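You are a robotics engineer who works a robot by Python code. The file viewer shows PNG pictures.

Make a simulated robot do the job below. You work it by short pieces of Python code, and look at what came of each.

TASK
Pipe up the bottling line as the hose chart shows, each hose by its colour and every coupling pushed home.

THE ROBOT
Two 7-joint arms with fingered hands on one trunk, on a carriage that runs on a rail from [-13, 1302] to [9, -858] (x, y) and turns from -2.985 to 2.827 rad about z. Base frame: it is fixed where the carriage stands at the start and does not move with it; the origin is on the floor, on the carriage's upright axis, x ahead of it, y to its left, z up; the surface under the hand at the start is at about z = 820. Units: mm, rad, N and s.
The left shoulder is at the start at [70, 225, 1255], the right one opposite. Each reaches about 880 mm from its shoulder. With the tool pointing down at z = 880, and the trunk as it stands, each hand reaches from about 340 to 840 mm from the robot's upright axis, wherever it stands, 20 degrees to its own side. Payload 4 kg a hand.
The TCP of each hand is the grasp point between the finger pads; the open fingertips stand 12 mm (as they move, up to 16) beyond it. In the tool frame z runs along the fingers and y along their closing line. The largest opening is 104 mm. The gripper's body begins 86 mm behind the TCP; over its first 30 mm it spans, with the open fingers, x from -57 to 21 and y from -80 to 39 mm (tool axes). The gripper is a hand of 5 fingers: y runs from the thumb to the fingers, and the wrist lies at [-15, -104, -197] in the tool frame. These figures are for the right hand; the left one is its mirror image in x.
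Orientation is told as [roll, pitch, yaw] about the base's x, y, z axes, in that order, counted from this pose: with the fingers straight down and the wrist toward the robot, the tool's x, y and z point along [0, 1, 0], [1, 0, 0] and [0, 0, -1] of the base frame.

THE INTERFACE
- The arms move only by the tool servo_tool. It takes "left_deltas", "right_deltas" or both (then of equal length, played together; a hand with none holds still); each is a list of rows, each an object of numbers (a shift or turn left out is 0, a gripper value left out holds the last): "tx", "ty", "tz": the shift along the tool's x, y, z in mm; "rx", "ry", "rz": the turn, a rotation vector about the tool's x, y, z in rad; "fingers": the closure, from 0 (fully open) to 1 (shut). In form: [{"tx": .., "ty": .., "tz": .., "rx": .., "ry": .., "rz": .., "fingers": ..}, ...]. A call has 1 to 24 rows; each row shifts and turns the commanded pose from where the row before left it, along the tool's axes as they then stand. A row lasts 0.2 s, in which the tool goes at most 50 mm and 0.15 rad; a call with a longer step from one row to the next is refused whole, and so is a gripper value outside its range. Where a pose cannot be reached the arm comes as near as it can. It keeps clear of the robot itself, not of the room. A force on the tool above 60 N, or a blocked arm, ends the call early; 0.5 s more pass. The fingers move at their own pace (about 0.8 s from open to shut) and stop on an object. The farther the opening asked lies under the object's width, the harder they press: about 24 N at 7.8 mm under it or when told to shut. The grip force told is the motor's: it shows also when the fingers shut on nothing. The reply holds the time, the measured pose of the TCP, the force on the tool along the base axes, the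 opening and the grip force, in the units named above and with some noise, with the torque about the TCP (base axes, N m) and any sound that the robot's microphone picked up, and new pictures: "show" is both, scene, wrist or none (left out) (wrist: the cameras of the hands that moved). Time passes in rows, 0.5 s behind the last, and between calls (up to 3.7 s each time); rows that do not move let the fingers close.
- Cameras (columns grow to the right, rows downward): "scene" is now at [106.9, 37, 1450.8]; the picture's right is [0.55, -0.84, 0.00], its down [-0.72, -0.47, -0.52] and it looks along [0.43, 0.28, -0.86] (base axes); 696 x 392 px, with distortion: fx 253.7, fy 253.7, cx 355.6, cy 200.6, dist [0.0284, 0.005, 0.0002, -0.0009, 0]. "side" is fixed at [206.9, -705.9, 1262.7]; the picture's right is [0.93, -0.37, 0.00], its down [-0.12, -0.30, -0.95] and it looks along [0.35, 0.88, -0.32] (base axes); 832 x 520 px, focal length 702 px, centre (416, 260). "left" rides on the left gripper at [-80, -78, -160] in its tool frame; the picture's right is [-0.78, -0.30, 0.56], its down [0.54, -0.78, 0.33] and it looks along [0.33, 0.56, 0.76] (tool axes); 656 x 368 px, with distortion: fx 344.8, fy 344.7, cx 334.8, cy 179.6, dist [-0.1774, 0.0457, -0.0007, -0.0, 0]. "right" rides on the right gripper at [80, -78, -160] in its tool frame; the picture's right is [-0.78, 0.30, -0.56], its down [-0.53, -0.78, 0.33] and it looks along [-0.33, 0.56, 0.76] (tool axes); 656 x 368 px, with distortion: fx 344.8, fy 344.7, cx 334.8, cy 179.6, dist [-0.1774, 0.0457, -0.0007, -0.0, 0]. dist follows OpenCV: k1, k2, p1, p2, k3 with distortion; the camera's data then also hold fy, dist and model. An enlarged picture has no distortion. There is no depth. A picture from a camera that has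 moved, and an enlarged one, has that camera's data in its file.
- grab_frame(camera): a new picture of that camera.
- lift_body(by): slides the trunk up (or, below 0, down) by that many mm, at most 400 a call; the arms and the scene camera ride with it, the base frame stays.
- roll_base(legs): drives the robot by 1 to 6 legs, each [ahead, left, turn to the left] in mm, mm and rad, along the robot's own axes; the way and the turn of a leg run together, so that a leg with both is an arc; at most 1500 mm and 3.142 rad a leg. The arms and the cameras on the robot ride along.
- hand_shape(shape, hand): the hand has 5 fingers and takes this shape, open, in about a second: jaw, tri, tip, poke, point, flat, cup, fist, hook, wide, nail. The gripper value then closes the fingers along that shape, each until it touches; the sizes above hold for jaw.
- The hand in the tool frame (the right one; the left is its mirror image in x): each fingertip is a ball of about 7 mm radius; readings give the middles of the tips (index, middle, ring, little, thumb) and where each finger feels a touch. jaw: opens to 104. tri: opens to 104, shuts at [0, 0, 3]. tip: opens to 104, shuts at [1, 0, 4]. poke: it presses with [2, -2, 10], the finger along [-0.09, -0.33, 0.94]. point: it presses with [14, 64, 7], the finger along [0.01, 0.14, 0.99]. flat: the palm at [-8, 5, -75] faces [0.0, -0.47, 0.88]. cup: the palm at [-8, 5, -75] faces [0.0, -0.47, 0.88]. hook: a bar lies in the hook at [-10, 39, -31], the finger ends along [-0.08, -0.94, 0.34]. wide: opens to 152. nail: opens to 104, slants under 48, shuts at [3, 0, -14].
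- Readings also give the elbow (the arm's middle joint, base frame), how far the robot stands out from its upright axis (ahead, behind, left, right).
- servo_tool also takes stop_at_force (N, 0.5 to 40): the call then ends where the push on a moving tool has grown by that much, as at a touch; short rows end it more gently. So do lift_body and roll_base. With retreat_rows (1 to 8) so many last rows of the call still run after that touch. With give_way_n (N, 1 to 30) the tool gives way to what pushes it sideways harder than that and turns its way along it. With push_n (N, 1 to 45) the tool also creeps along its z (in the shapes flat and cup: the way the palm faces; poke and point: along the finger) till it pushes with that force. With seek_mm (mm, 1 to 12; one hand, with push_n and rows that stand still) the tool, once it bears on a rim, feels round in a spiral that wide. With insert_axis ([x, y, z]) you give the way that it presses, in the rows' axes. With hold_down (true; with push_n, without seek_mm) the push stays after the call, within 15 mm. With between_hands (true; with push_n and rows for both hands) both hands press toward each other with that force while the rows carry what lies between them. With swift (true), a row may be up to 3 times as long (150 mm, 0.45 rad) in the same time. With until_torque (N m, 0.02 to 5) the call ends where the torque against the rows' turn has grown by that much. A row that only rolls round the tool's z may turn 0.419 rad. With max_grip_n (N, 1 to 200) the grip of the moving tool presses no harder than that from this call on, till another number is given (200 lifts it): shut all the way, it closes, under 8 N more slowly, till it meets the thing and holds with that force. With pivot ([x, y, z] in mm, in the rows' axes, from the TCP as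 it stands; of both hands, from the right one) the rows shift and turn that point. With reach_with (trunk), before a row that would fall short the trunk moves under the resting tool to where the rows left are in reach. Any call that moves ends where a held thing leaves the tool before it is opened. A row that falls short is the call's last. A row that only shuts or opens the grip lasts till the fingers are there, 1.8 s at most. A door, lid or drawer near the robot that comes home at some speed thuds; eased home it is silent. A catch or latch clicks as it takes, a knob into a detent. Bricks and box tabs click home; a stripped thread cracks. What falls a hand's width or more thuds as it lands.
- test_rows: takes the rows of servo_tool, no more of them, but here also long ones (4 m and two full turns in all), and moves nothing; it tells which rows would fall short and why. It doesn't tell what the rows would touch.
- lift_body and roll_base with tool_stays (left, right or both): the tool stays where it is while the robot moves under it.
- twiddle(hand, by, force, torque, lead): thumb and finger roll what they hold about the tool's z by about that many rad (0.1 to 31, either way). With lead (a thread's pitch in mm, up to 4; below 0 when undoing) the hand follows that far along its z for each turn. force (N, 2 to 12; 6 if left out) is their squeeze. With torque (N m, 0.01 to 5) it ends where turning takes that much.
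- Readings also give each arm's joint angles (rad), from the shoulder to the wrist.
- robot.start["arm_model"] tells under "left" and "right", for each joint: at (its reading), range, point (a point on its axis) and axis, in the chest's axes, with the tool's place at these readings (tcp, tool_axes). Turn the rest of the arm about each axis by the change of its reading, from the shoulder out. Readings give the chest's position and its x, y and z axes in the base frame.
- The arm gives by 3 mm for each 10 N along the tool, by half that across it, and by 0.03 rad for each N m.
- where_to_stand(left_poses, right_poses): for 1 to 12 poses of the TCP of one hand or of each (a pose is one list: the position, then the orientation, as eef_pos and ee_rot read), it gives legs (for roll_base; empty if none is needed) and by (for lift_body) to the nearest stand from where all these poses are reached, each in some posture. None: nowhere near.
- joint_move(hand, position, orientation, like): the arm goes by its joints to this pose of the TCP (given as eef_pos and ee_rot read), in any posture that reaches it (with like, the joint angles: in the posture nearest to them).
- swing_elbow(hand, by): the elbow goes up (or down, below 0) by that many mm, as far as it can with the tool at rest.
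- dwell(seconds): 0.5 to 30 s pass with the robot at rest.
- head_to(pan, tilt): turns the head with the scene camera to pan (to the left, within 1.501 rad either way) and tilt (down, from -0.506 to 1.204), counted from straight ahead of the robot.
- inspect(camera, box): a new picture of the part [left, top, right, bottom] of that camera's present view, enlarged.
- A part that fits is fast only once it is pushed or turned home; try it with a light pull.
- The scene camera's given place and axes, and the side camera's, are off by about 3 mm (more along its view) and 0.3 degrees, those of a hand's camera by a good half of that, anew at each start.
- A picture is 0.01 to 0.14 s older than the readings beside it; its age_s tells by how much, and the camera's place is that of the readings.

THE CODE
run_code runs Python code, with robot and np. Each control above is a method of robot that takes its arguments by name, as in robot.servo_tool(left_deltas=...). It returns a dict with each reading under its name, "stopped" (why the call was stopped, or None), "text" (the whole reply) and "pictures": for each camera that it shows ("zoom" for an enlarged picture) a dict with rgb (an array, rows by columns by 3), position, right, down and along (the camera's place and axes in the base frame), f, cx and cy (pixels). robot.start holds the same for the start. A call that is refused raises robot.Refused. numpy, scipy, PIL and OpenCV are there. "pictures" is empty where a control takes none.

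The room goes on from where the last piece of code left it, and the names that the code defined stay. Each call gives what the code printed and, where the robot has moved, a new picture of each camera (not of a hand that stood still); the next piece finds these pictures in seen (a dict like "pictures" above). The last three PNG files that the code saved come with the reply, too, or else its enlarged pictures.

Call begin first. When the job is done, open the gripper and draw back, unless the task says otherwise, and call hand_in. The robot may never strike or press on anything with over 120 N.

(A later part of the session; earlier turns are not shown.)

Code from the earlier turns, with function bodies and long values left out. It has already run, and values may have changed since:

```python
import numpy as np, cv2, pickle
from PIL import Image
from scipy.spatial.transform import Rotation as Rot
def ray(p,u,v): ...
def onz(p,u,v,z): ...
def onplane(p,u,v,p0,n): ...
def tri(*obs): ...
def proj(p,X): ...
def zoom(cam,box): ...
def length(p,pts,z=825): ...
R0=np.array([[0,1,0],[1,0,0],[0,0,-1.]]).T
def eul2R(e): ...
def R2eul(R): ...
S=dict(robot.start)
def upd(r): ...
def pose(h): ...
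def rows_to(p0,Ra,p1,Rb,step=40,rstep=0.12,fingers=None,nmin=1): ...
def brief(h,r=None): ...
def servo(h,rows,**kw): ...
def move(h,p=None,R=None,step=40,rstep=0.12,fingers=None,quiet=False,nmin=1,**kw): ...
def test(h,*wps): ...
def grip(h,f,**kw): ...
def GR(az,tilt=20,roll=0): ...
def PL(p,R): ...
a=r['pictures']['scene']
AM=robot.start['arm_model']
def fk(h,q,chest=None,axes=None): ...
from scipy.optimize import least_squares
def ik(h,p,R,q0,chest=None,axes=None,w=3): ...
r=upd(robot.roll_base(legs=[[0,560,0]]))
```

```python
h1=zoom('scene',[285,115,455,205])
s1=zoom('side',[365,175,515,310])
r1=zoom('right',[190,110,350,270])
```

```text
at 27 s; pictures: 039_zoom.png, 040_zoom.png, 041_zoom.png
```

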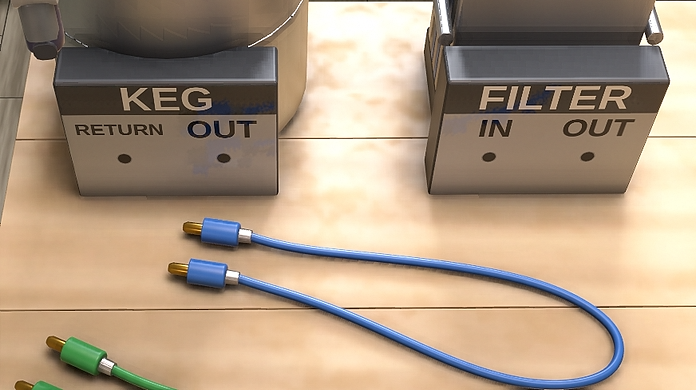

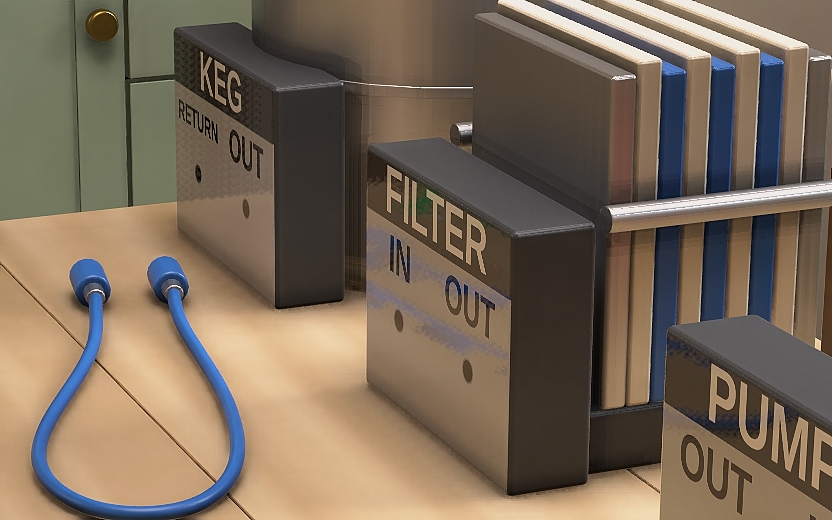

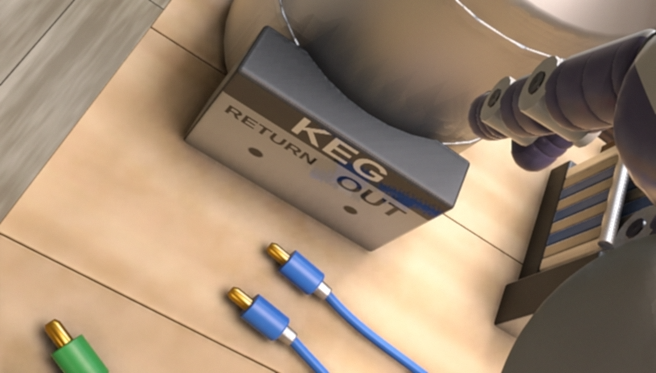

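```python
def T(nm,*o):
    X,e=tri(*o);print(nm,X,e);return X
T('kret',(h1,124.5,158.5),(s1,198,174),(r1,255.5,153))
T('kret hs',(h1,124.5,158.5),(s1,198,174))
T('kret rs',(r1,255.5,153),(s1,198,174))
T('kret hr',(h1,124.5,158.5),(r1,255.5,153))
T('kout',(h1,223.5,158.5),(s1,246,208.5),(r1,350,210))
T('fin',(h1,489,157),(s1,399,321))
T('fout',(h1,587,156.5),(s1,467.5,370.5))
T('keg bl',(h1,80,195),(s1,178,228),(r1,185,139))
T('keg br',(h1,278,195),(s1,275,308),(r1,370,251))
T('keg tr',(h1,276,81),(s1,273,90),(r1,453,208))
T('fil bl',(h1,430,194),(s1,367,383))
T('fil br',(h1,626,193),(s1,508,495))
T('b1 tip',(h1,182,228),(r1,269,245))
T('b2 tip',(h1,167,268),(r1,230,290))
T('b1 c',(h1,221,233),(r1,302,273),(s1,166,277))
T('b2 c',(h1,207,274),(r1,266,317),(s1,89,280))
for u,v in [(182,228),(203,230),(240,234),(252,236),(167,268),(188,271),(226,276),(239,278),(300,250),(350,256),(400,260),(450,267)]: print(u,v,onz(h1,u,v,830),onz(h1,u,v,824))
print(np.linalg.norm(onz(h1,222,219,830)-onz(h1,220,246,830)), np.linalg.norm(onplane(h1,216.5,158.5,[677,0,0],[1,0,0])-onplane(h1,230.5,158.5,[677,0,0],[1,0,0])))
```

```text
kret [675.02 677.58 864.45] [2.66 1.68 3.68]
kret hs [677.74 678.88 864.2 ] [0.7 0.7]
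kret rs [674.23 676.77 863.3 ] [2.46 2.46]
kret hr [666.08 677.47 875.93] [1.53 1.53]
kout [676.   602.24 863.97] [2.09 1.86 3.6 ]
fin [680.3  398.54 863.51] [0.14 0.14]
fout [681.01 322.92 863.5 ] [0.07 0.07]
keg bl [676.85 718.8  821.75] [2.38 1.24 2.81]
keg br [677.74 561.8  820.24] [2.25 1.28 3.39]
keg tr [677.38 561.41 938.48] [3.24 1.17 3.78]
fil bl [681.37 438.92 819.48] [0.67 0.67]
fil br [682.31 280.83 819.95] [0.26 0.26]
b1 tip [631.9  635.11 836.77] [0.68 0.68]
b2 tip [591.41 643.92 839.12] [0.72 0.72]
b1 c [631.39 604.68 830.09] [1.34 2.76 1.67]
b2 c [591.65 613.69 830.56] [1.12 2.2  1.39]
182 228 [638.19 635.53 830.  ] [643.23 636.32 824.  ]
203 230 [636.15 619.17 830.  ] [641.18 619.8  824.  ]
240 234 [632.11 590.44 830.  ] [637.1  590.79 824.  ]
252 236 [630.11 581.14 830.  ] [635.08 581.41 824.  ]
167 268 [599.08 644.74 830.  ] [603.75 645.62 824.  ]
188 271 [596.2  628.74 830.  ] [600.84 629.47 824.  ]
226 276 [591.43 599.98 830.  ] [596.02 600.42 824.  ]
239 278 [589.53 590.17 830.  ] [594.11 590.53 824.  ]
300 250 [616.27 544.24 830.  ] [621.1  544.15 824.  ]
350 256 [610.38 506.25 830.  ] [615.16 505.8  824.  ]
400 260 [606.46 468.45 830.  ] [611.2  467.63 824.  ]
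450 267 [599.69 431.09 830.  ] [604.37 429.91 824.  ]
26.964991146271714 10.72608136105748
at 27 s; pictures: none, as the robot has not moved
```

```python
q=np.array(S['right_joint angles'])
def follow(q,wps,chest=None,axes=None,h='right'):
    p0,Ra,_=fk(h,q,chest,axes)
    for p,R in wps:
        p=np.array(p,float);rv=Rot.from_matrix(Ra.T@R).as_rotvec()
        for s in np.linspace(0,1,9)[1:]:
            q,e=ik(h,p0+s*(p-p0),Ra@Rot.from_rotvec(s*rv).as_matrix(),q,chest,axes)
        pts=fk(h,q,chest,axes)[2]
        print(p,'q',q,'err %.1f'%e,'elbow',pts[3].round(),'wrist',pts[5].round());p0,Ra=p,R
    return q
for ch in ([-5,552,1255],[-5,552,1155],[-5,400,1155]):
    print(ch);follow(q,[([610,500,900],GR(83,10)),([610,500,830],GR(83,10)),([600,460,833],GR(80,20)),([600,398,868],GR(0,20)),([665,398,868],GR(0,20)),([665,102,868],GR(0,20))],chest=ch)
test('right',([560,500,1050],GR(83,10)),([610,500,900],GR(83,10)),([610,500,830],GR(83,10)),([600,398,868],GR(0,20)),([665,398,868],GR(0,20)))
```

```text
[-5, 552, 1255]
[610. 500. 900.] q [ 1.18  0.49 -1.53  1.62 -2.54  1.15 -1.65] err 0.0 elbow [ 351.  184. 1138.] wrist [ 500.  464. 1092.]
[610. 500. 830.] q [ 1.08  0.45 -1.57  1.49 -2.65  1.03 -1.61] err 0.0 elbow [ 343.  198. 1106.] wrist [ 500.  464. 1022.]
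[600. 460. 833.] q [ 1.01  0.63 -1.51  1.6  -2.69  0.87 -1.51] err 0.0 elbow [ 308.  144. 1102.] wrist [ 483.  398. 1013.]
[600. 398. 868.] q [ 0.97  0.32 -1.32  1.41 -2.75  1.92 -0.52] err 0.0 elbow [ 339.  238. 1074.] wrist [ 519.  502. 1048.]
[665. 398. 868.] q [ 1.05  0.21 -1.31  1.09 -2.75  1.76 -0.63] err 0.0 elbow [ 360.  277. 1093.] wrist [ 584.  502. 1048.]
[665. 102. 868.] q [ 1.01  0.76 -1.24  1.18 -2.65  1.39 -0.91] err 0.0 elbow [ 288.  106. 1122.] wrist [ 584.  206. 1048.]
[-5, 552, 1155]
[610. 500. 900.] q [ 1.31  0.52 -1.42  1.72 -2.39  1.32 -1.72] err 0.0 elbow [ 360.  176. 1078.] wrist [ 500.  464. 1092.]
[610. 500. 830.] q [ 1.2   0.5  -1.47  1.66 -2.51  1.21 -1.68] err 0.0 elbow [ 352.  181. 1046.] wrist [ 500.  464. 1022.]
[600. 460. 833.] q [ 1.12  0.69 -1.41  1.78 -2.52  1.06 -1.6 ] err 0.0 elbow [ 314.  126. 1039.] wrist [ 483.  398. 1013.]
[600. 398. 868.] q [ 1.35  0.39 -1.58  1.56 -2.33  1.96 -0.36] err 0.0 elbow [ 379.  216. 1083.] wrist [ 519.  502. 1048.]
[665. 398. 868.] q [ 1.38  0.29 -1.59  1.26 -2.34  1.82 -0.51] err 0.0 elbow [ 390.  250. 1091.] wrist [ 584.  502. 1048.]
[665. 102. 868.] q [ 1.39  0.87 -1.61  1.34 -2.37  1.46 -0.86] err 0.0 elbow [ 296.   80. 1112.] wrist [ 584.  206. 1048.]
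[-5, 400, 1155]
[610. 500. 900.] q [ 1.35  0.1  -1.48  1.42 -2.42  1.38 -1.61] err 0.0 elbow [ 398.  161. 1084.] wrist [ 500.  464. 1092.]
[610. 500. 830.] q [ 1.25  0.09 -1.54  1.35 -2.52  1.27 -1.57] err 0.0 elbow [ 389.  165. 1049.] wrist [ 500.  464. 1022.]
[600. 460. 833.] q [ 1.19  0.29 -1.5   1.57 -2.59  1.19 -1.43] err 0.0 elbow [ 373.   97. 1033.] wrist [ 483.  398. 1013.]
[600. 398. 868.] q [ 1.39 -0.04 -1.66  1.19 -2.22  1.96 -0.28] err 0.0 elbow [ 398.  209. 1094.] wrist [ 519.  502. 1048.]
[665. 398. 868.] q [ 1.41 -0.16 -1.68  0.81 -2.24  1.8  -0.49] err 0.0 elbow [ 393.  250. 1101.] wrist [ 583.  502. 1048.]
[665. 102. 868.] q [ 1.46  0.61 -1.72  1.4  -2.29  1.64 -0.6 ] err 0.0 elbow [ 352.   -4. 1120.] wrist [ 584.  206. 1048.]
10 every row is in reach
right fingertips at the last pose, as now bent (base frame): [[674.0, 339.0, 868.0], [657.0, 338.0, 861.0], [622.0, 404.0, 912.0], [610.0, 405.0, 914.0], [665.0, 456.0, 867.0]]
at 29 s; pictures: scene, side
```

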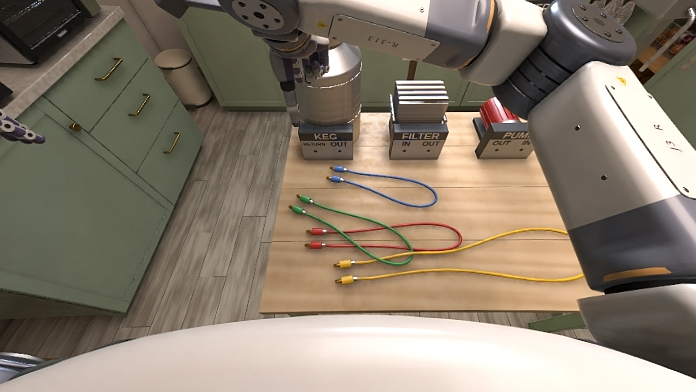

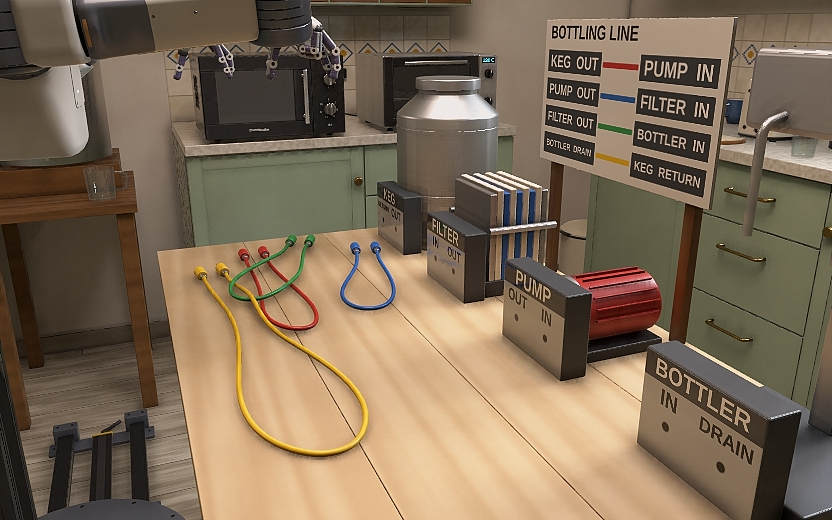

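```python
move('right',[540,500,1020],GR(83,8),fingers=0.7)
r=move('right',[610,495,865],GR(83,8),step=30)
print(S['right_joint angles'],S['right_fingertips'])
h=zoom('scene',[300,120,440,220]);s=zoom('side',[330,190,480,320])
```

```text
right t 33.1 pos [ 539.9  499.4 1021.1] rot [0.132, 0.005, -0.122] F [-0.1  0.  -0.3] w 30.1 gf 0.1 stop None
right t 34.9 pos [611.5 496.3 865.1] rot [0.142, 0.0, -0.122] F [ 0.  -0.1 -1.5] w 30.1 gf 0.0 stop None
[1.23, 0.466, -1.677, 1.555, -2.545, 1.072, -1.571] [[7.8, 24.0, 4.4], [-9.3, 22.4, 4.4], [-25.8, -6.9, -55.3], [-36.2, -8.9, -62.3], [-0.3, -22.9, 3.3]]
at 35 s; pictures: scene, right, side, 046_zoom.png, 047_zoom.png
```

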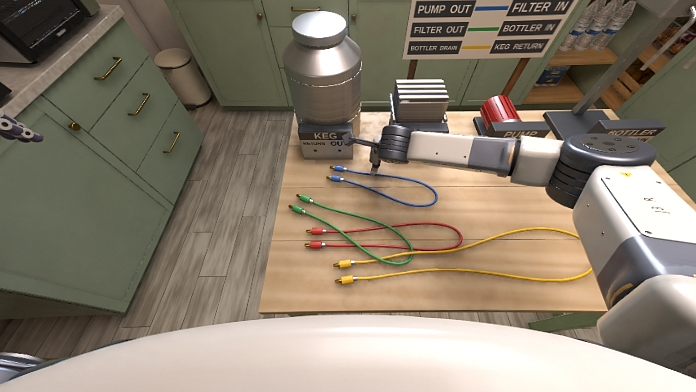

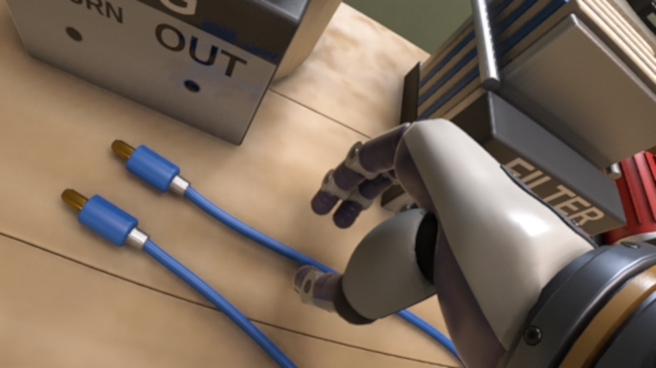

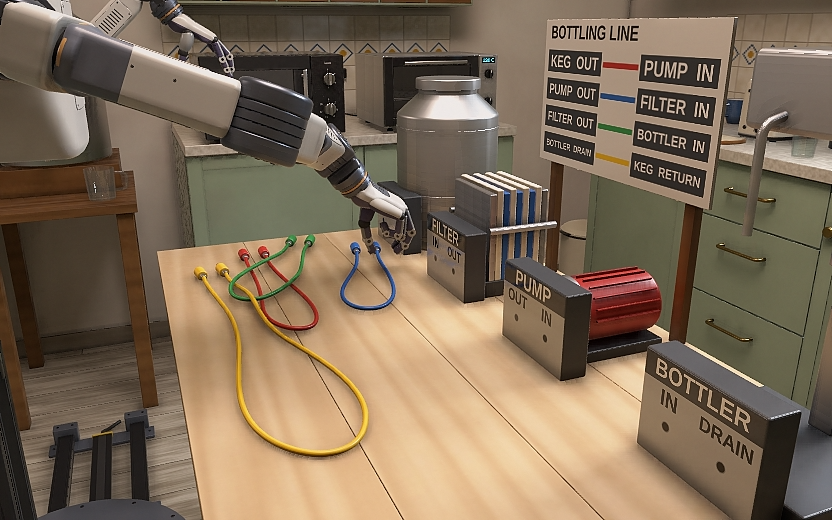

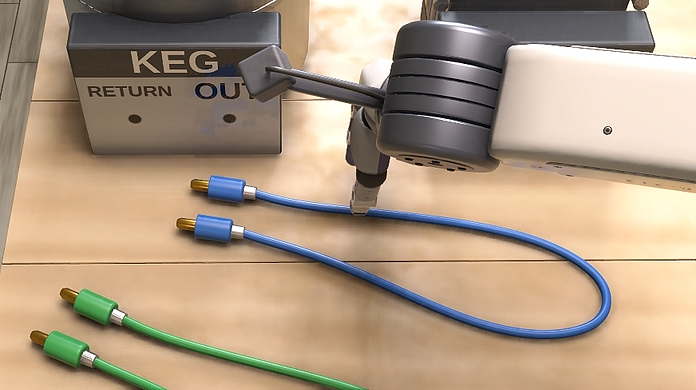

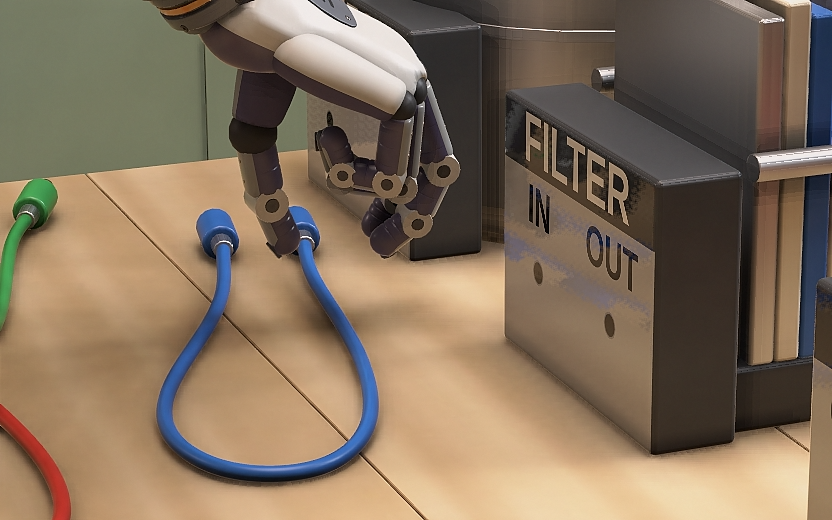

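```python
def tips(h='right'):
    p,R=pose(h);return np.array(S[h+'_fingertips'])@R.T+p
w=seen['right']
print(tips());print('side',proj(s,tips()));print('hand',proj(w,tips()));print('head',proj(h,tips()))
print(onz(w,270,244,824),onz(w,300,258,824),onz(w,325,269,824))
print('kret',onplane(w,74,34,[678,680,0],[1,0.01,0]),'kout',onplane(w,191,86,[678,680,0],[1,0.01,0]),onz(w,240,144,820))
print(onz(w,112,146,830.5),onz(w,63,194,830.5))
wz=zoom('right',[260,150,400,320])
print(proj(wz,tips()))
```

```text
[[636.34 501.66 861.85]
 [632.69 485.05 859.43]
 [600.59 464.02 916.19]
 [597.23 453.06 921.65]
 [588.79 499.26 861.79]]
side [[369.42 223.74]
 [374.08 239.24]
 [322.27 141.45]
 [322.89 136.65]
 [276.19 236.32]]
hand [[323.33 203.12]
 [344.59 219.54]
 [429.76 258.61]
 [455.61 269.76]
 [308.96 281.47]]
head [[356.51 160.1 ]
 [377.66 165.66]
 [414.81 146.86]
 [431.3  145.14]
 [362.   207.53]]
[614.32 517.62 824.  ] [612.22 495.7  824.  ] [610.69 476.75 824.  ]
kret [678.01 678.52 857.91] kout [678.79 601.39 857.  ] [677.78 559.38 820.  ]
[633.32 630.35 830.5 ] [594.98 639.76 830.5 ]
[[314.49 113.07]
 [359.58 148.05]
 [544.72 234.66]
 [603.89 261.19]
 [283.13 282.79]]
at 35 s; pictures: 049_zoom.png
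```

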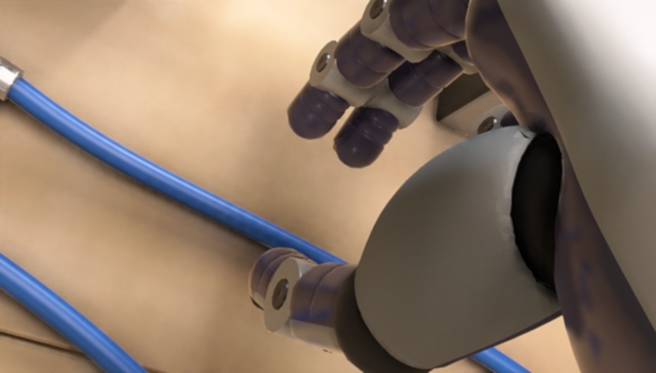

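```python
move('right',[611,495,845],GR(84,5))
r=move('right',[611,495,826],GR(84,5),step=2,stop_at_force=3)
print(r['text'])
print(tips())
s=zoom('side',[330,190,480,320])
```

```text
right t 35.5 pos [611.4 494.5 843.7] rot [0.09, -0.003, -0.108] F [0.2 0.  0.1] w 30.1 gf 0.1 stop None
STOPPED stopped in row 9 (right hand): the force on the tool changed by as much as was asked; the commanded pose now lies on the row's line, as far along as the tool got
right t 37.7 pos [609.3 494.7 832.1] rot [0.089, -0.005, -0.101] F [-0.2 -0.6 -0.2] w 30.2 gf 0.0 stop stopped in row 9 (right hand): the force on the tool changed by as much as was asked; the commanded pose now lies on the row's line, as far along as the tool got
time_s: 37.7
left_eef_pos: [364.7, 1061.3, 1150.7]
left_ee_rot: [0.001, -0.002, -0.001]
left_contact_force: [-1.2, 0.3, -0.4]
left_moment: [-0.02, 0.0, 0.0]
left_gripper_width: 103.5
left_gripper_force: 0.0
left_shape: jaw
left_fingertips: [[-5.8, 58.5, 3.5], [10.7, 59.1, 4.5], [27.8, 59.5, -0.3], [43.5, 56.8, -19.0], [-0.4, -59.4, 1.6]]
left_joint angles: [-0.387, 1.129, 1.086, 2.082, 1.382, -1.686, 0.113]
left_elbow: [24.1, 1095.2, 1131.4]
right_eef_pos: [609.3, 494.7, 832.1]
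right_ee_rot: [0.089, -0.005, -0.101]
right_contact_force: [-0.2, -0.6, -0.2]
right_moment: [0.0, -0.01, 0.02]
right_gripper_width: 30.2
right_gripper_force: 0.0
right_shape: tri
right_fingertips: [[7.8, 24.0, 4.4], [-8.4, 23.2, 4.1], [-25.8, -6.9, -55.3], [-36.2, -8.9, -62.3], [-0.1, -24.1, 2.7]]
right_touch: [-, [-12.7, 20.7, 11.9], -, -, -]
right_joint angles: [1.196, 0.424, -1.716, 1.487, -2.588, 1.052, -1.581]
right_elbow: [360.9, 207.1, 1134.2]
right joints allow a turn about the tool's z of: [1.745, -0.873]
trunk travel left (down, up): [-747.0, 193.0]
robot x, y, heading: [-6.3, 556.8, 0.002]
stands out: [675.0, 228.0, 969.0, 1633.0]
chest position: [-5.9, 553.3, 1251.2]
chest axes: [[1.0, -0.0006, -0.0001], [0.0006, 1.0, 0.0001], [0.0001, -0.0001, 1.0]]
head pan, tilt: [-0.002, 0.998]
stopped in row 9 (right hand): the force on the tool changed by as much as was asked; the commanded pose now lies on the row's line, as far along as the tool got
[[634.02 500.4  828.53]
 [631.6  484.4  827.39]
 [599.09 464.97 884.85]
 [595.96 454.24 890.89]
 [585.35 497.27 829.28]]
at 38 s; pictures: scene, right, side, 052_zoom.png
```

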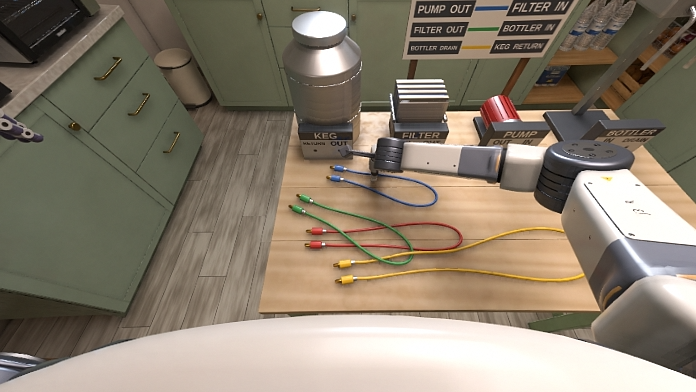

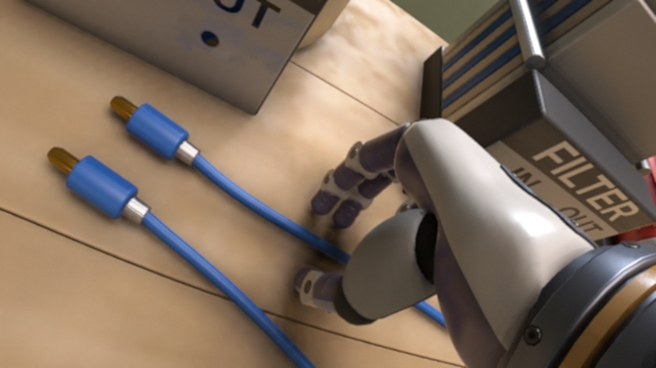

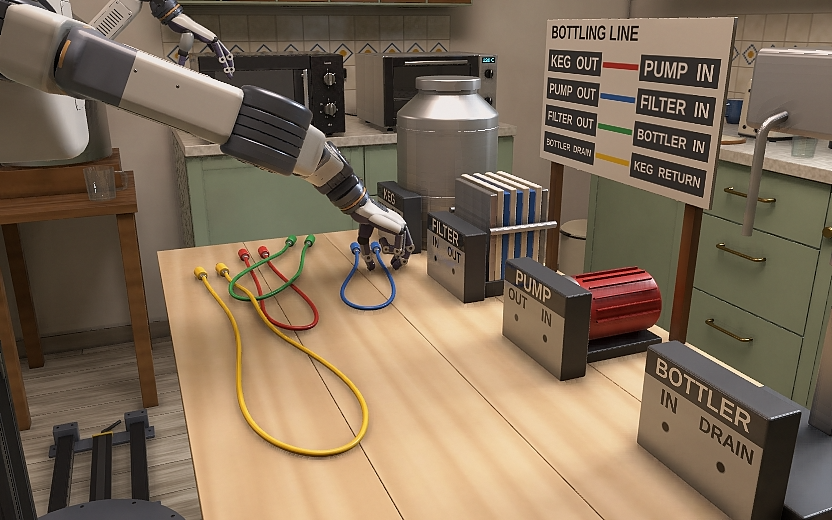

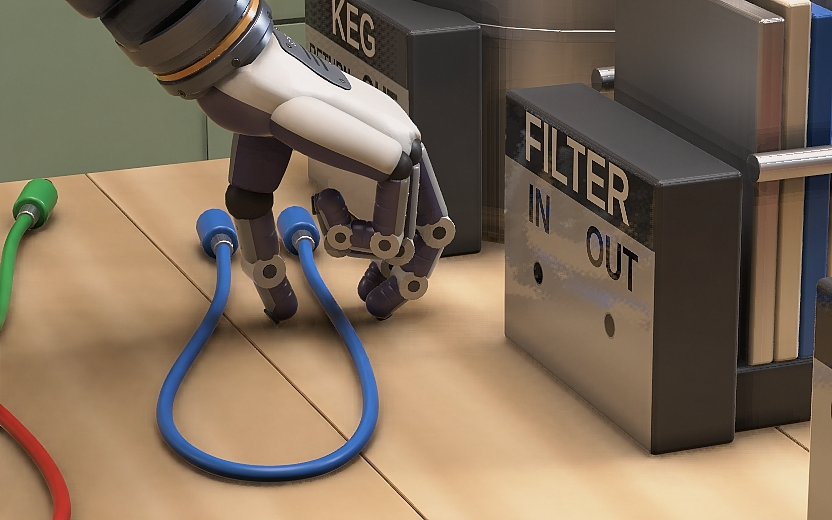

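```python
move('right',[610.5,495,832.7],GR(84,5))
r=grip('right',1.0,max_grip_n=8);brief('right');print(S.get('right_touch'),S['right_fingertips'])
move('right',[610,490,842],GR(84,5),step=5)
r=move('right',[598,365,842],GR(84,5),step=15)
print(S.get('right_touch'))
```

```text
right t 38.9 pos [611.7 494.5 833.1] rot [0.086, 0.004, -0.11] F [-0.4 -0.6  0.1] w 29.9 gf 0.0 stop None
right t 40.6 pos [611.8 495.3 834.8] rot [0.086, 0.002, -0.11] F [ 0.5 -0.2  3.3] w 0.2 gf 7.6 stop None
[None, [-12.0, 2.3, 12.4], None, None, None] [[8.9, 4.1, 2.9], [-8.2, 4.4, 5.0], [-25.8, -6.9, -55.3], [-36.2, -8.9, -62.3], [0.5, -10.1, 4.7]]
right t 41.6 pos [608.1 490.1 839. ] rot [0.087, 0.002, -0.102] F [-0.4 -0.9  0.1] w 0.2 gf 7.8 stop None
right t 43.9 pos [599.1 365.  842.9] rot [0.089, 0.0, -0.102] F [0.5 0.3 0.1] w 0.2 gf 8.2 stop None
[None, [-12.0, 2.3, 12.4], None, None, None]
at 44 s; pictures: scene, right, side
```

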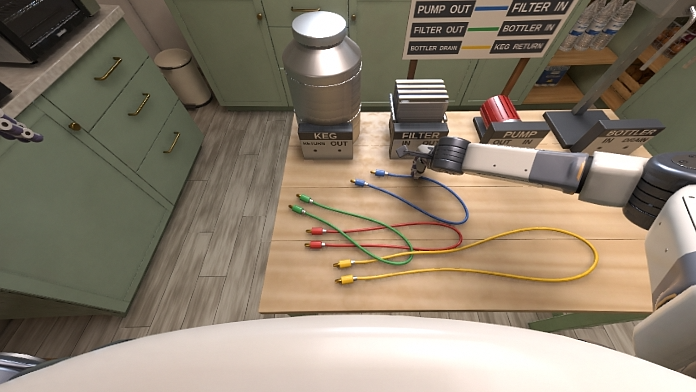

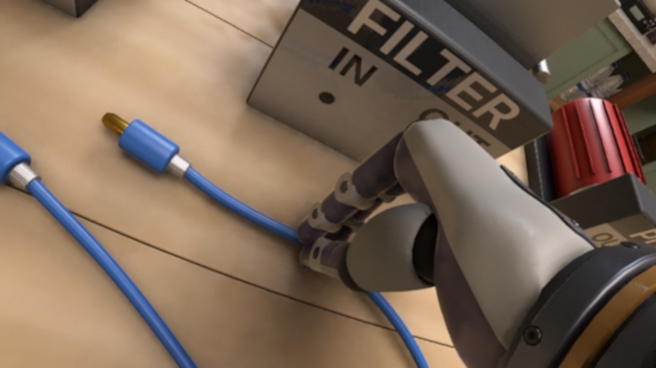

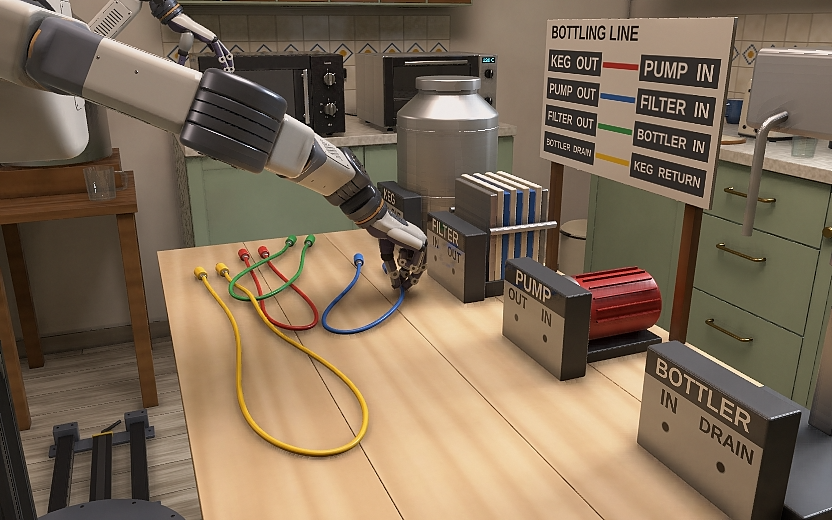

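```python
move('right',[575,360,850],GR(80,5),step=10)
move('right',[575,358,837],GR(80,5),step=8)
grip('right',0.68)
move('right',[575,365,885],GR(80,10))
move('right',[598,460,880],GR(75,18))
w=robot.grab_frame(camera='right')['pictures']['right']
h=zoom('scene',[330,140,430,200]);s=zoom('side',[330,220,450,320])
```

```text
right t 45.0 pos [574.8 358.8 849.7] rot [0.088, 0.001, -0.174] F [-0.6  0.7 -1. ] w 0.2 gf 8.0 stop None
right t 45.8 pos [575.6 360.2 837.2] rot [0.088, 0.003, -0.172] F [-0.1  1.4 -0.1] w 0.2 gf 8.1 stop None
right t 48.1 pos [573.7 366.  885.3] rot [0.17, -0.005, -0.181] F [0.1 0.7 0. ] w 32.5 gf 0.0 stop None
right t 49.2 pos [597.6 459.2 880.1] rot [0.315, 0.004, -0.261] F [-0.1  0.   0.1] w 32.5 gf 0.0 stop None
at 49 s; pictures: scene, right, side, 065_zoom.png, 066_zoom.png
```

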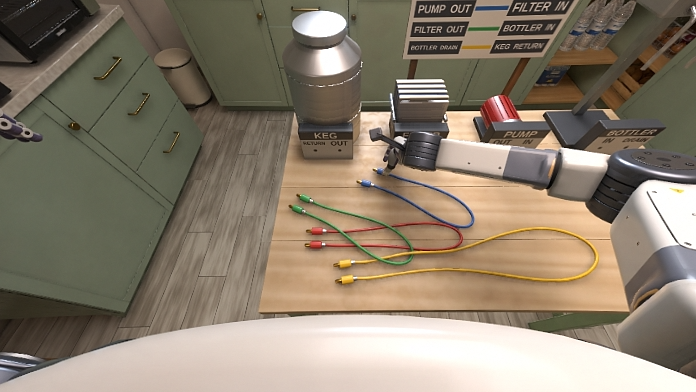

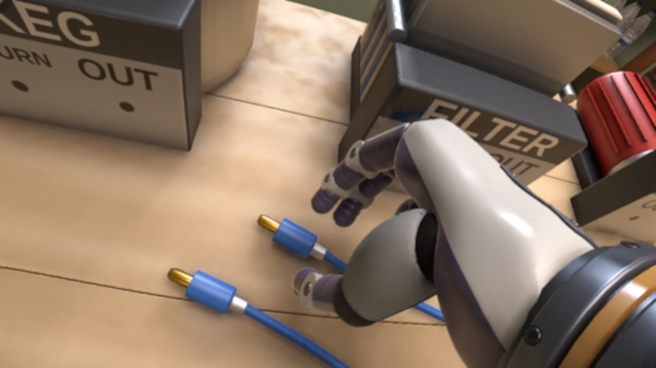

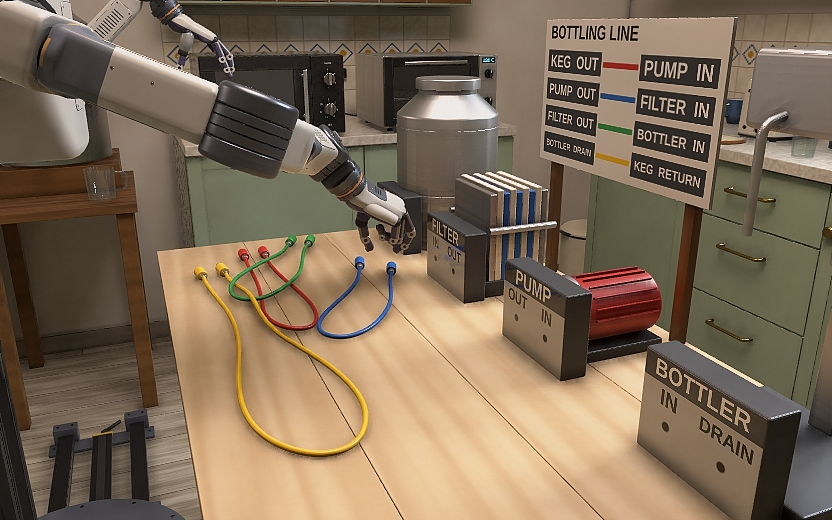

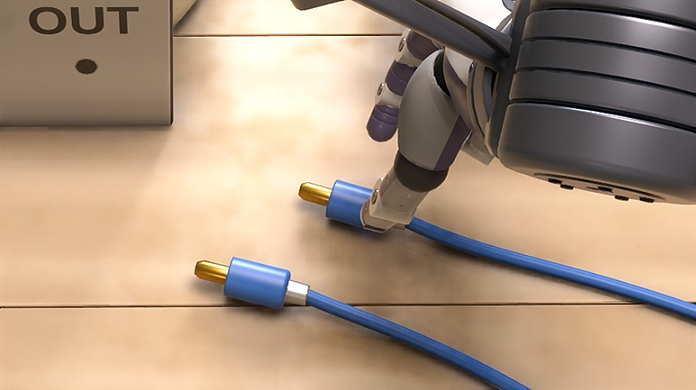

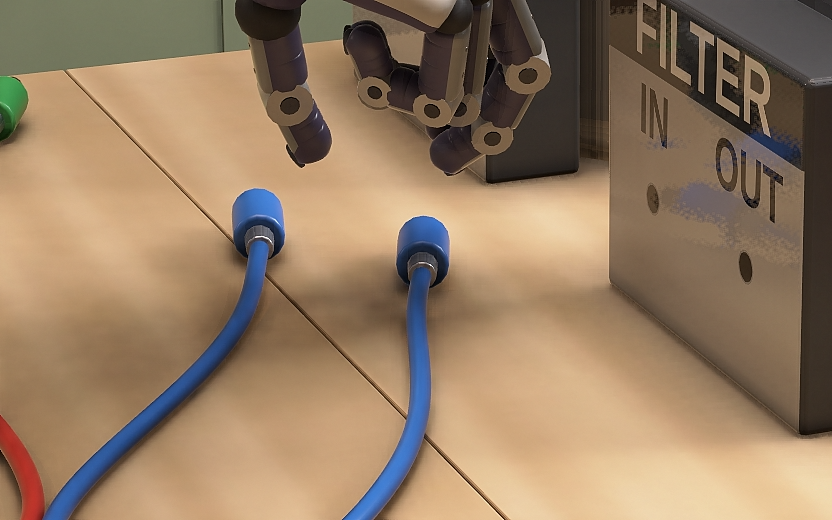

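```python
ZP=830.2
def zoomat(cam,X,half=60,asp=None):
    p=robot.grab_frame(camera=cam)['pictures'][cam]
    u,v=proj(p,X);H,W=p['rgb'].shape[:2];hv=half*H/W
    u=np.clip(u,half,W-half);v=np.clip(v,hv,H-hv)
    return zoom(cam,[u-half,v-hv,u+half,v+hv])
def ring(c,n,r,N=32):
    n=np.array(n,float);n/=np.linalg.norm(n);a=np.cross(n,[0,0.01,1.]);a/=np.linalg.norm(a);b=np.cross(n,a)
    t=np.linspace(0,2*np.pi,N+1);return c+r*(np.outer(np.cos(t),a)+np.outer(np.sin(t),b))
RB,LB,LN,RN=10.7,30,16,5
def drawplug(im,p,c,n,col=(255,0,255)):
    c=np.array(c,float);n=np.array(n,float)
    for s_,r_ in [(LB/2,RB),(-LB/2,RB),(LB/2+LN-3,RN),(LB/2+LN,2.5),(-LB/2-10,5.5)]:
        cv2.polylines(im,[np.round(proj(p,ring(c+s_*n,n,r_))*16).astype(np.int32)],True,col,1,cv2.LINE_AA,4)
    return im
def save(im,nm): Image.fromarray(np.ascontiguousarray(im)).save(nm)
def nvec(az,el=0): a,e=np.radians(az),np.radians(el);return np.array([np.cos(a)*np.cos(e),np.sin(a)*np.cos(e),np.sin(e)])
def azof(v): return np.degrees(np.arctan2(v[1],v[0]))
a=onz(w,259,218,ZP);b=onz(w,324,255,ZP);print(a,b,np.linalg.norm(a-b),azof(a-b))
n=(a-b)/np.linalg.norm(a-b);c=(a+b)/2-3*n
wz=zoomat('right',c,55)
save(drawplug(wz['rgb'].copy(),wz,c,n),'a.png');save(drawplug(h['rgb'].copy(),h,c,n),'b.png');save(drawplug(s['rgb'].copy(),s,c,n),'c.png');print(c)
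```

```text
[626.88 496.03 830.2 ] [607.32 447.26 830.2 ] 52.54051821307916 68.14695681097241
[615.99 468.86 830.2 ]
at 49 s; pictures: a.png, b.png, c.png
```

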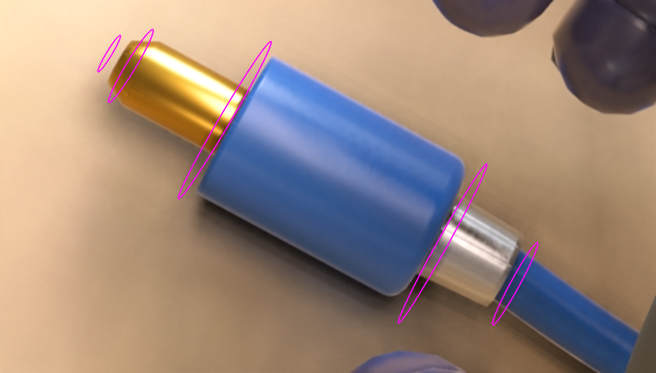

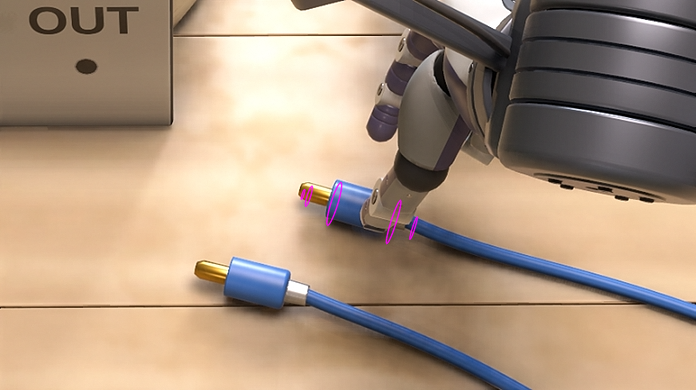

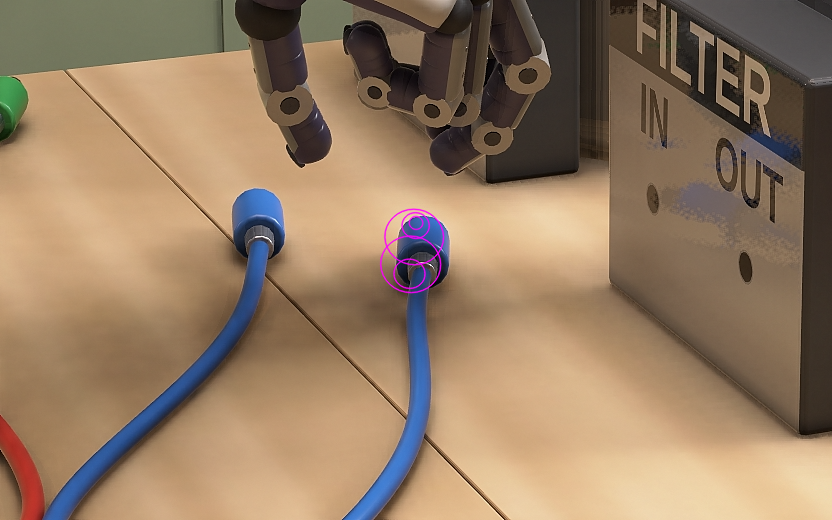

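```python
RB,LB,LN,RN=9.4,28,15,4.5;ZP=829.0
def meas(p,tip,fer,z=None):
    z=ZP if z is None else z
    a=onz(p,*tip,z);b=onz(p,*fer,z);n=(a-b)/np.linalg.norm(a-b);c=(a+b)/2-n*(LN-9.5)/2
    print('len %.1f az %.1f'%(np.linalg.norm(a-b),azof(n)),'c',c);return c,n
c,n=meas(wz,(119,60),(508,276))
TILT=15
def descend(c,n,tilt=15,s_=-3.5,f=0.71,lat=0):
    R=GR(azof(n),tilt);zt=828.0+8.5*np.sin(np.radians(tilt))+4*np.cos(np.radians(tilt))
    p=c+n*s_+lat*R[:,1]
    move('right',[p[0],p[1],zt+28],R,fingers=f,step=25,quiet=True)
    move('right',[p[0],p[1],zt+12],R,step=8,quiet=True,stop_at_force=4)
    r=move('right',[p[0],p[1],zt],R,step=4,stop_at_force=4)
    print('target',p[:2],zt,S.get('right_touch'));return r
descend(c,n)
wz=zoom('right',[255,185,385,300])
tp=tips();print((tp[[0,1,4]]-c)@n,tp[[0,1,4],2])
im=drawplug(wz['rgb'].copy(),wz,c,n)
for u,v in proj(wz,tp): cv2.circle(im,(int(u),int(v)),3,(0,255,0),-1)
save(im,'a.png')
save(zoomat('side',c+[0,0,10],55)['rgb'],'b.png')
```

```text
len 53.7 az 68.7 c [616.58 468.69 829.  ]
right t 52.5 pos [617.2 465.8 835. ] rot [0.262, 0.0, -0.378] F [ 0.4 -0.1  1.3] w 30.8 gf 0.0 stop None
target [615.31 465.43] 834.0636651885277 [None, [-13.4, 19.8, 10.8], None, None, None]
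[  7.   -10.46  -1.32] [833.95 829.58 832.37]
at 52 s; pictures: scene, right, side, a.png, b.png
```

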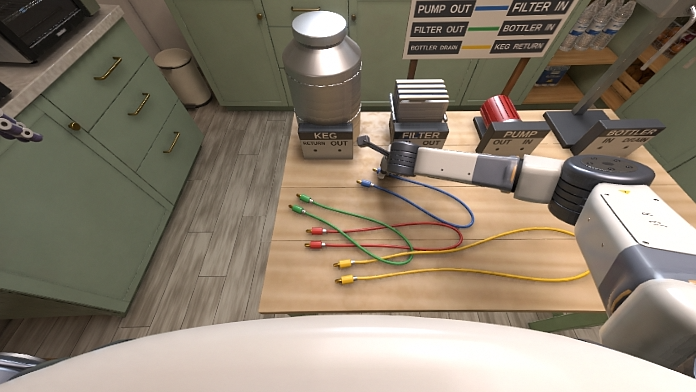

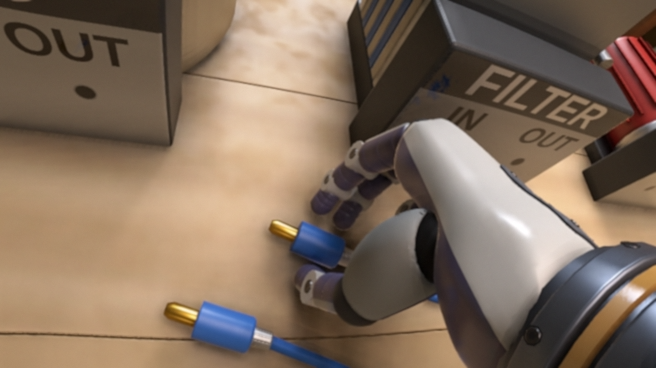

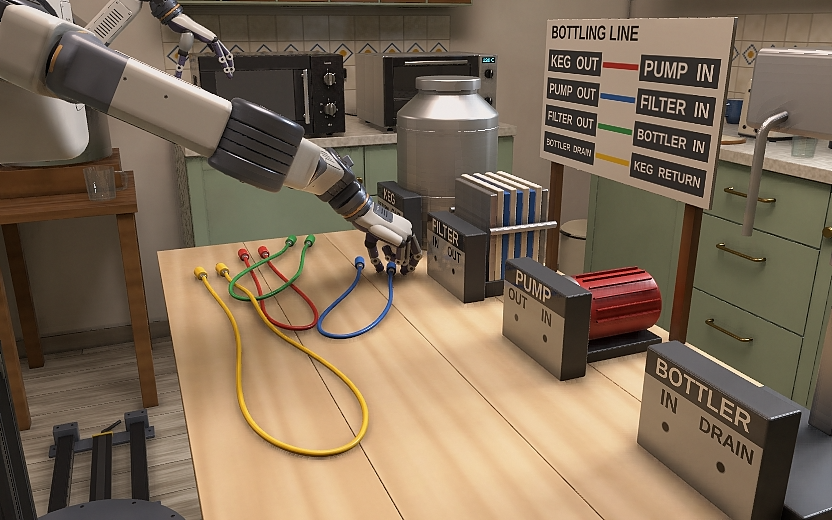

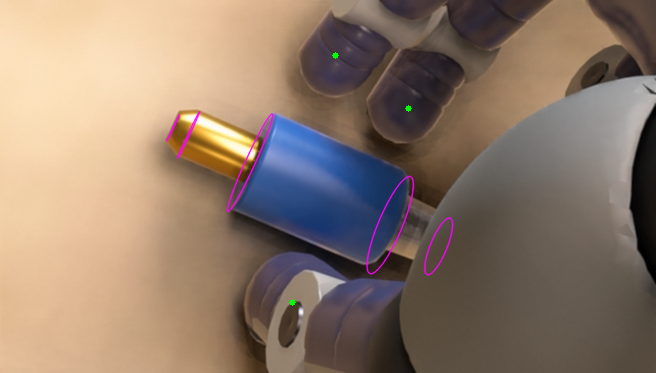

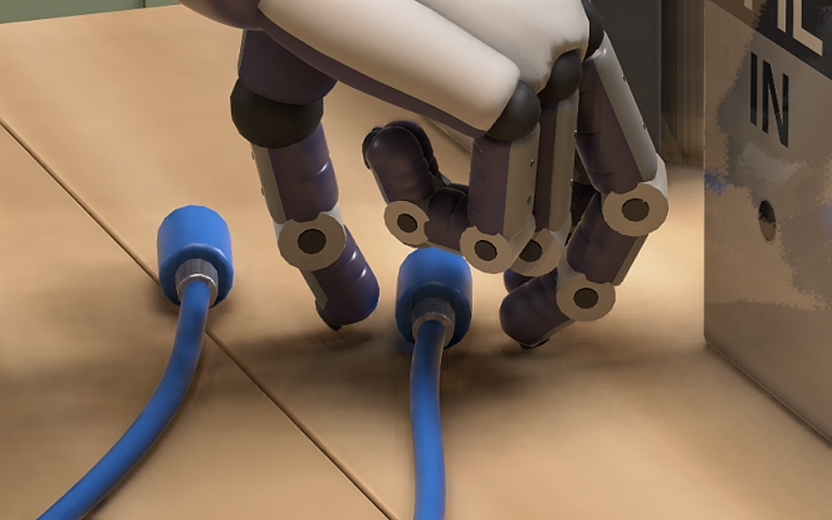

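```python
r=grip('right',1.0,max_grip_n=7);brief('right');print(S.get('right_touch'),S['right_fingertips'])
r=grip('right',1.0,max_grip_n=24);brief('right');print(S.get('right_touch'),S['right_fingertips'])
p,R=pose('right')
move('right',p+[0,0,30],R,step=8);print(S.get('right_touch'),S['right_fingertips'])
wz=zoom('right',[255,185,385,300]);sz=zoomat('side',pose('right')[0],55)
```

```text
right t 54.0 pos [616.8 466.  834.9] rot [0.262, 0.0, -0.377] F [-0.3  0.3  1.8] w 15.4 gf 7.3 stop None
[[7.7, 8.1, 5.4], [-8.4, 8.8, 3.2], None, None, [-0.7, -9.8, 3.4]] [[8.9, 13.0, 3.3], [-7.9, 15.2, 2.6], [-24.1, -6.6, -60.2], [-36.0, -7.7, -65.9], [0.2, -15.7, 2.8]]
right t 54.8 pos [616.8 466.  835.1] rot [0.264, 0.0, -0.377] F [-0.8  0.2  1.2] w 13.8 gf 24.1 stop None
[[8.2, 8.1, 4.9], [-8.8, 9.0, 3.5], None, None, [0.0, -10.2, 3.9]] [[9.3, 11.6, 3.9], [-8.9, 13.8, 2.8], [-25.5, -5.1, -64.9], [-36.5, -5.7, -69.5], [0.0, -14.2, 2.0]]
right t 56.1 pos [616.7 465.7 863.6] rot [0.262, 0.0, -0.378] F [-1.5  0.2 -0.5] w 13.1 gf 24.0 stop None
[[9.3, 7.4, 5.4], [-9.5, 8.8, 3.1], None, None, [0.4, -10.4, 3.1]] [[10.5, 12.2, 4.5], [-8.9, 13.8, 2.8], [-24.7, -5.2, -65.0], [-37.1, -4.9, -70.4], [0.0, -14.2, 2.0]]
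at 56 s; pictures: scene, right, side, 080_zoom.png, 082_zoom.png
```

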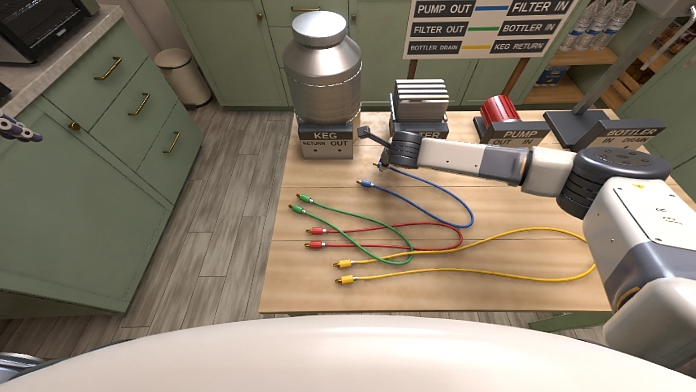

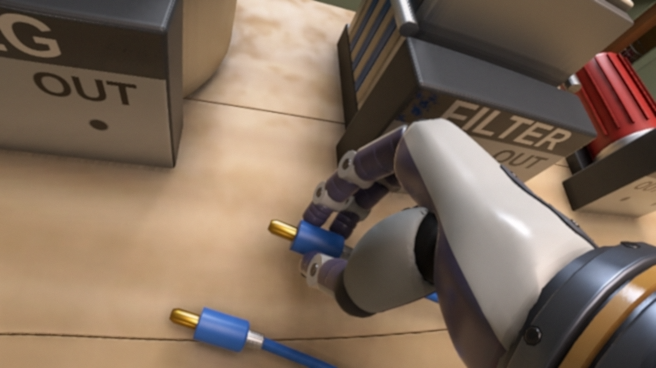

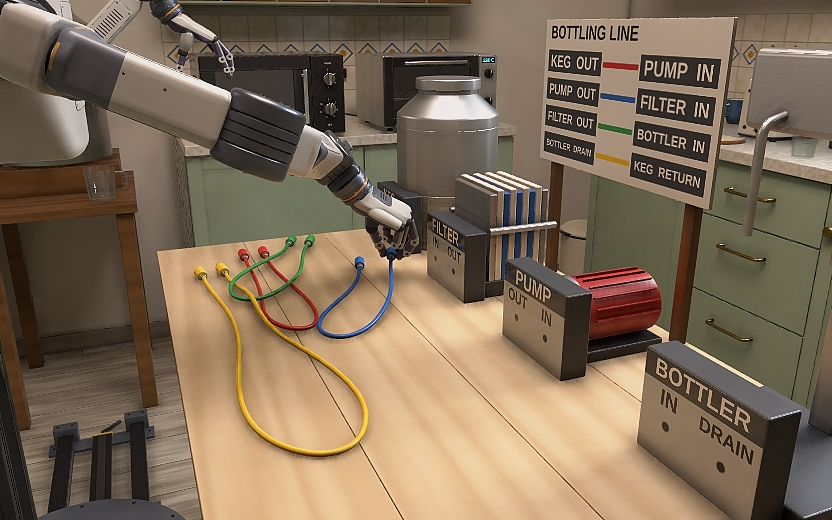

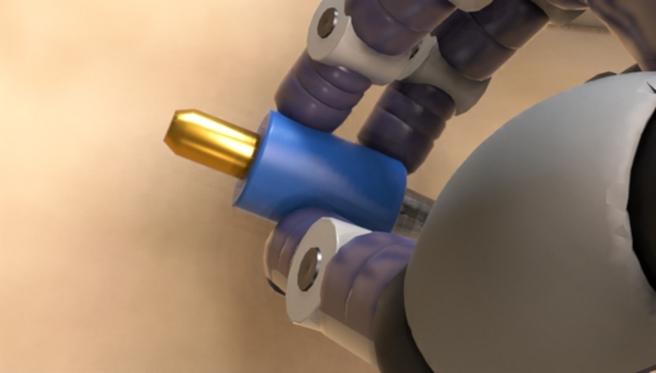

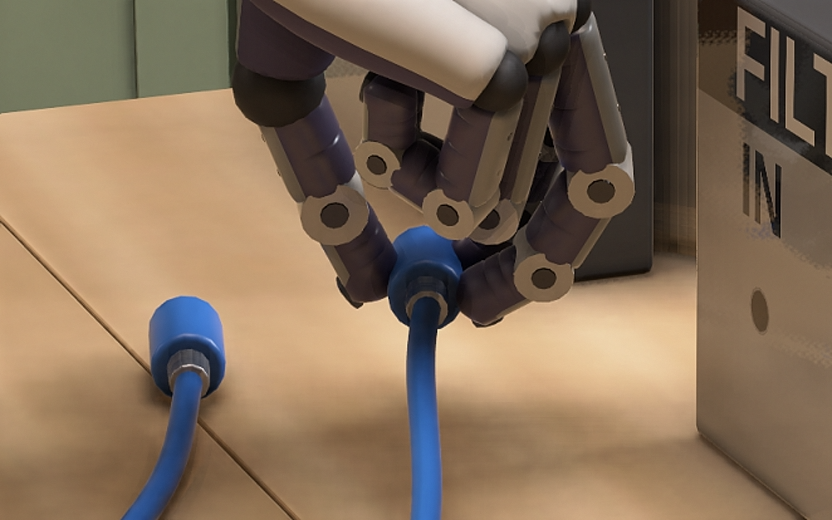

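```python
move('right',[590,420,915],GR(58,15),step=20)
move('right',[585,280,925],GR(20,15),step=20,rstep=0.08)
move('right',[595,102,890],GR(0.6,15),step=20,rstep=0.08)
print(S.get('right_touch'),S['right_joint angles'],S['right_elbow'])
r=upd(robot.head_to(pan=-0.6,tilt=0.9))
```

```text
right t 57.4 pos [590.4 421.7 916. ] rot [0.262, -0.002, -0.553] F [-0.6 -0.1  0.2] w 13.1 gf 23.8 stop None
right t 59.7 pos [583.7 277.7 925. ] rot [0.264, 0.0, -1.226] F [ 0.6  1.1 -0.3] w 12.6 gf 24.0 stop None
right t 62.0 pos [595.7 103.  889.7] rot [0.26, -0.007, -1.565] F [0.9 0.1 0.3] w 12.6 gf 24.3 stop None
[[8.3, 8.0, 5.1], [-8.6, 9.2, 3.1], None, None, [-0.8, -9.8, 3.7]] [1.127, 0.953, -1.449, 1.492, -2.487, 1.511, -0.824] [257.9, 64.9, 1162.8]
at 63 s; pictures: scene, right, side
```

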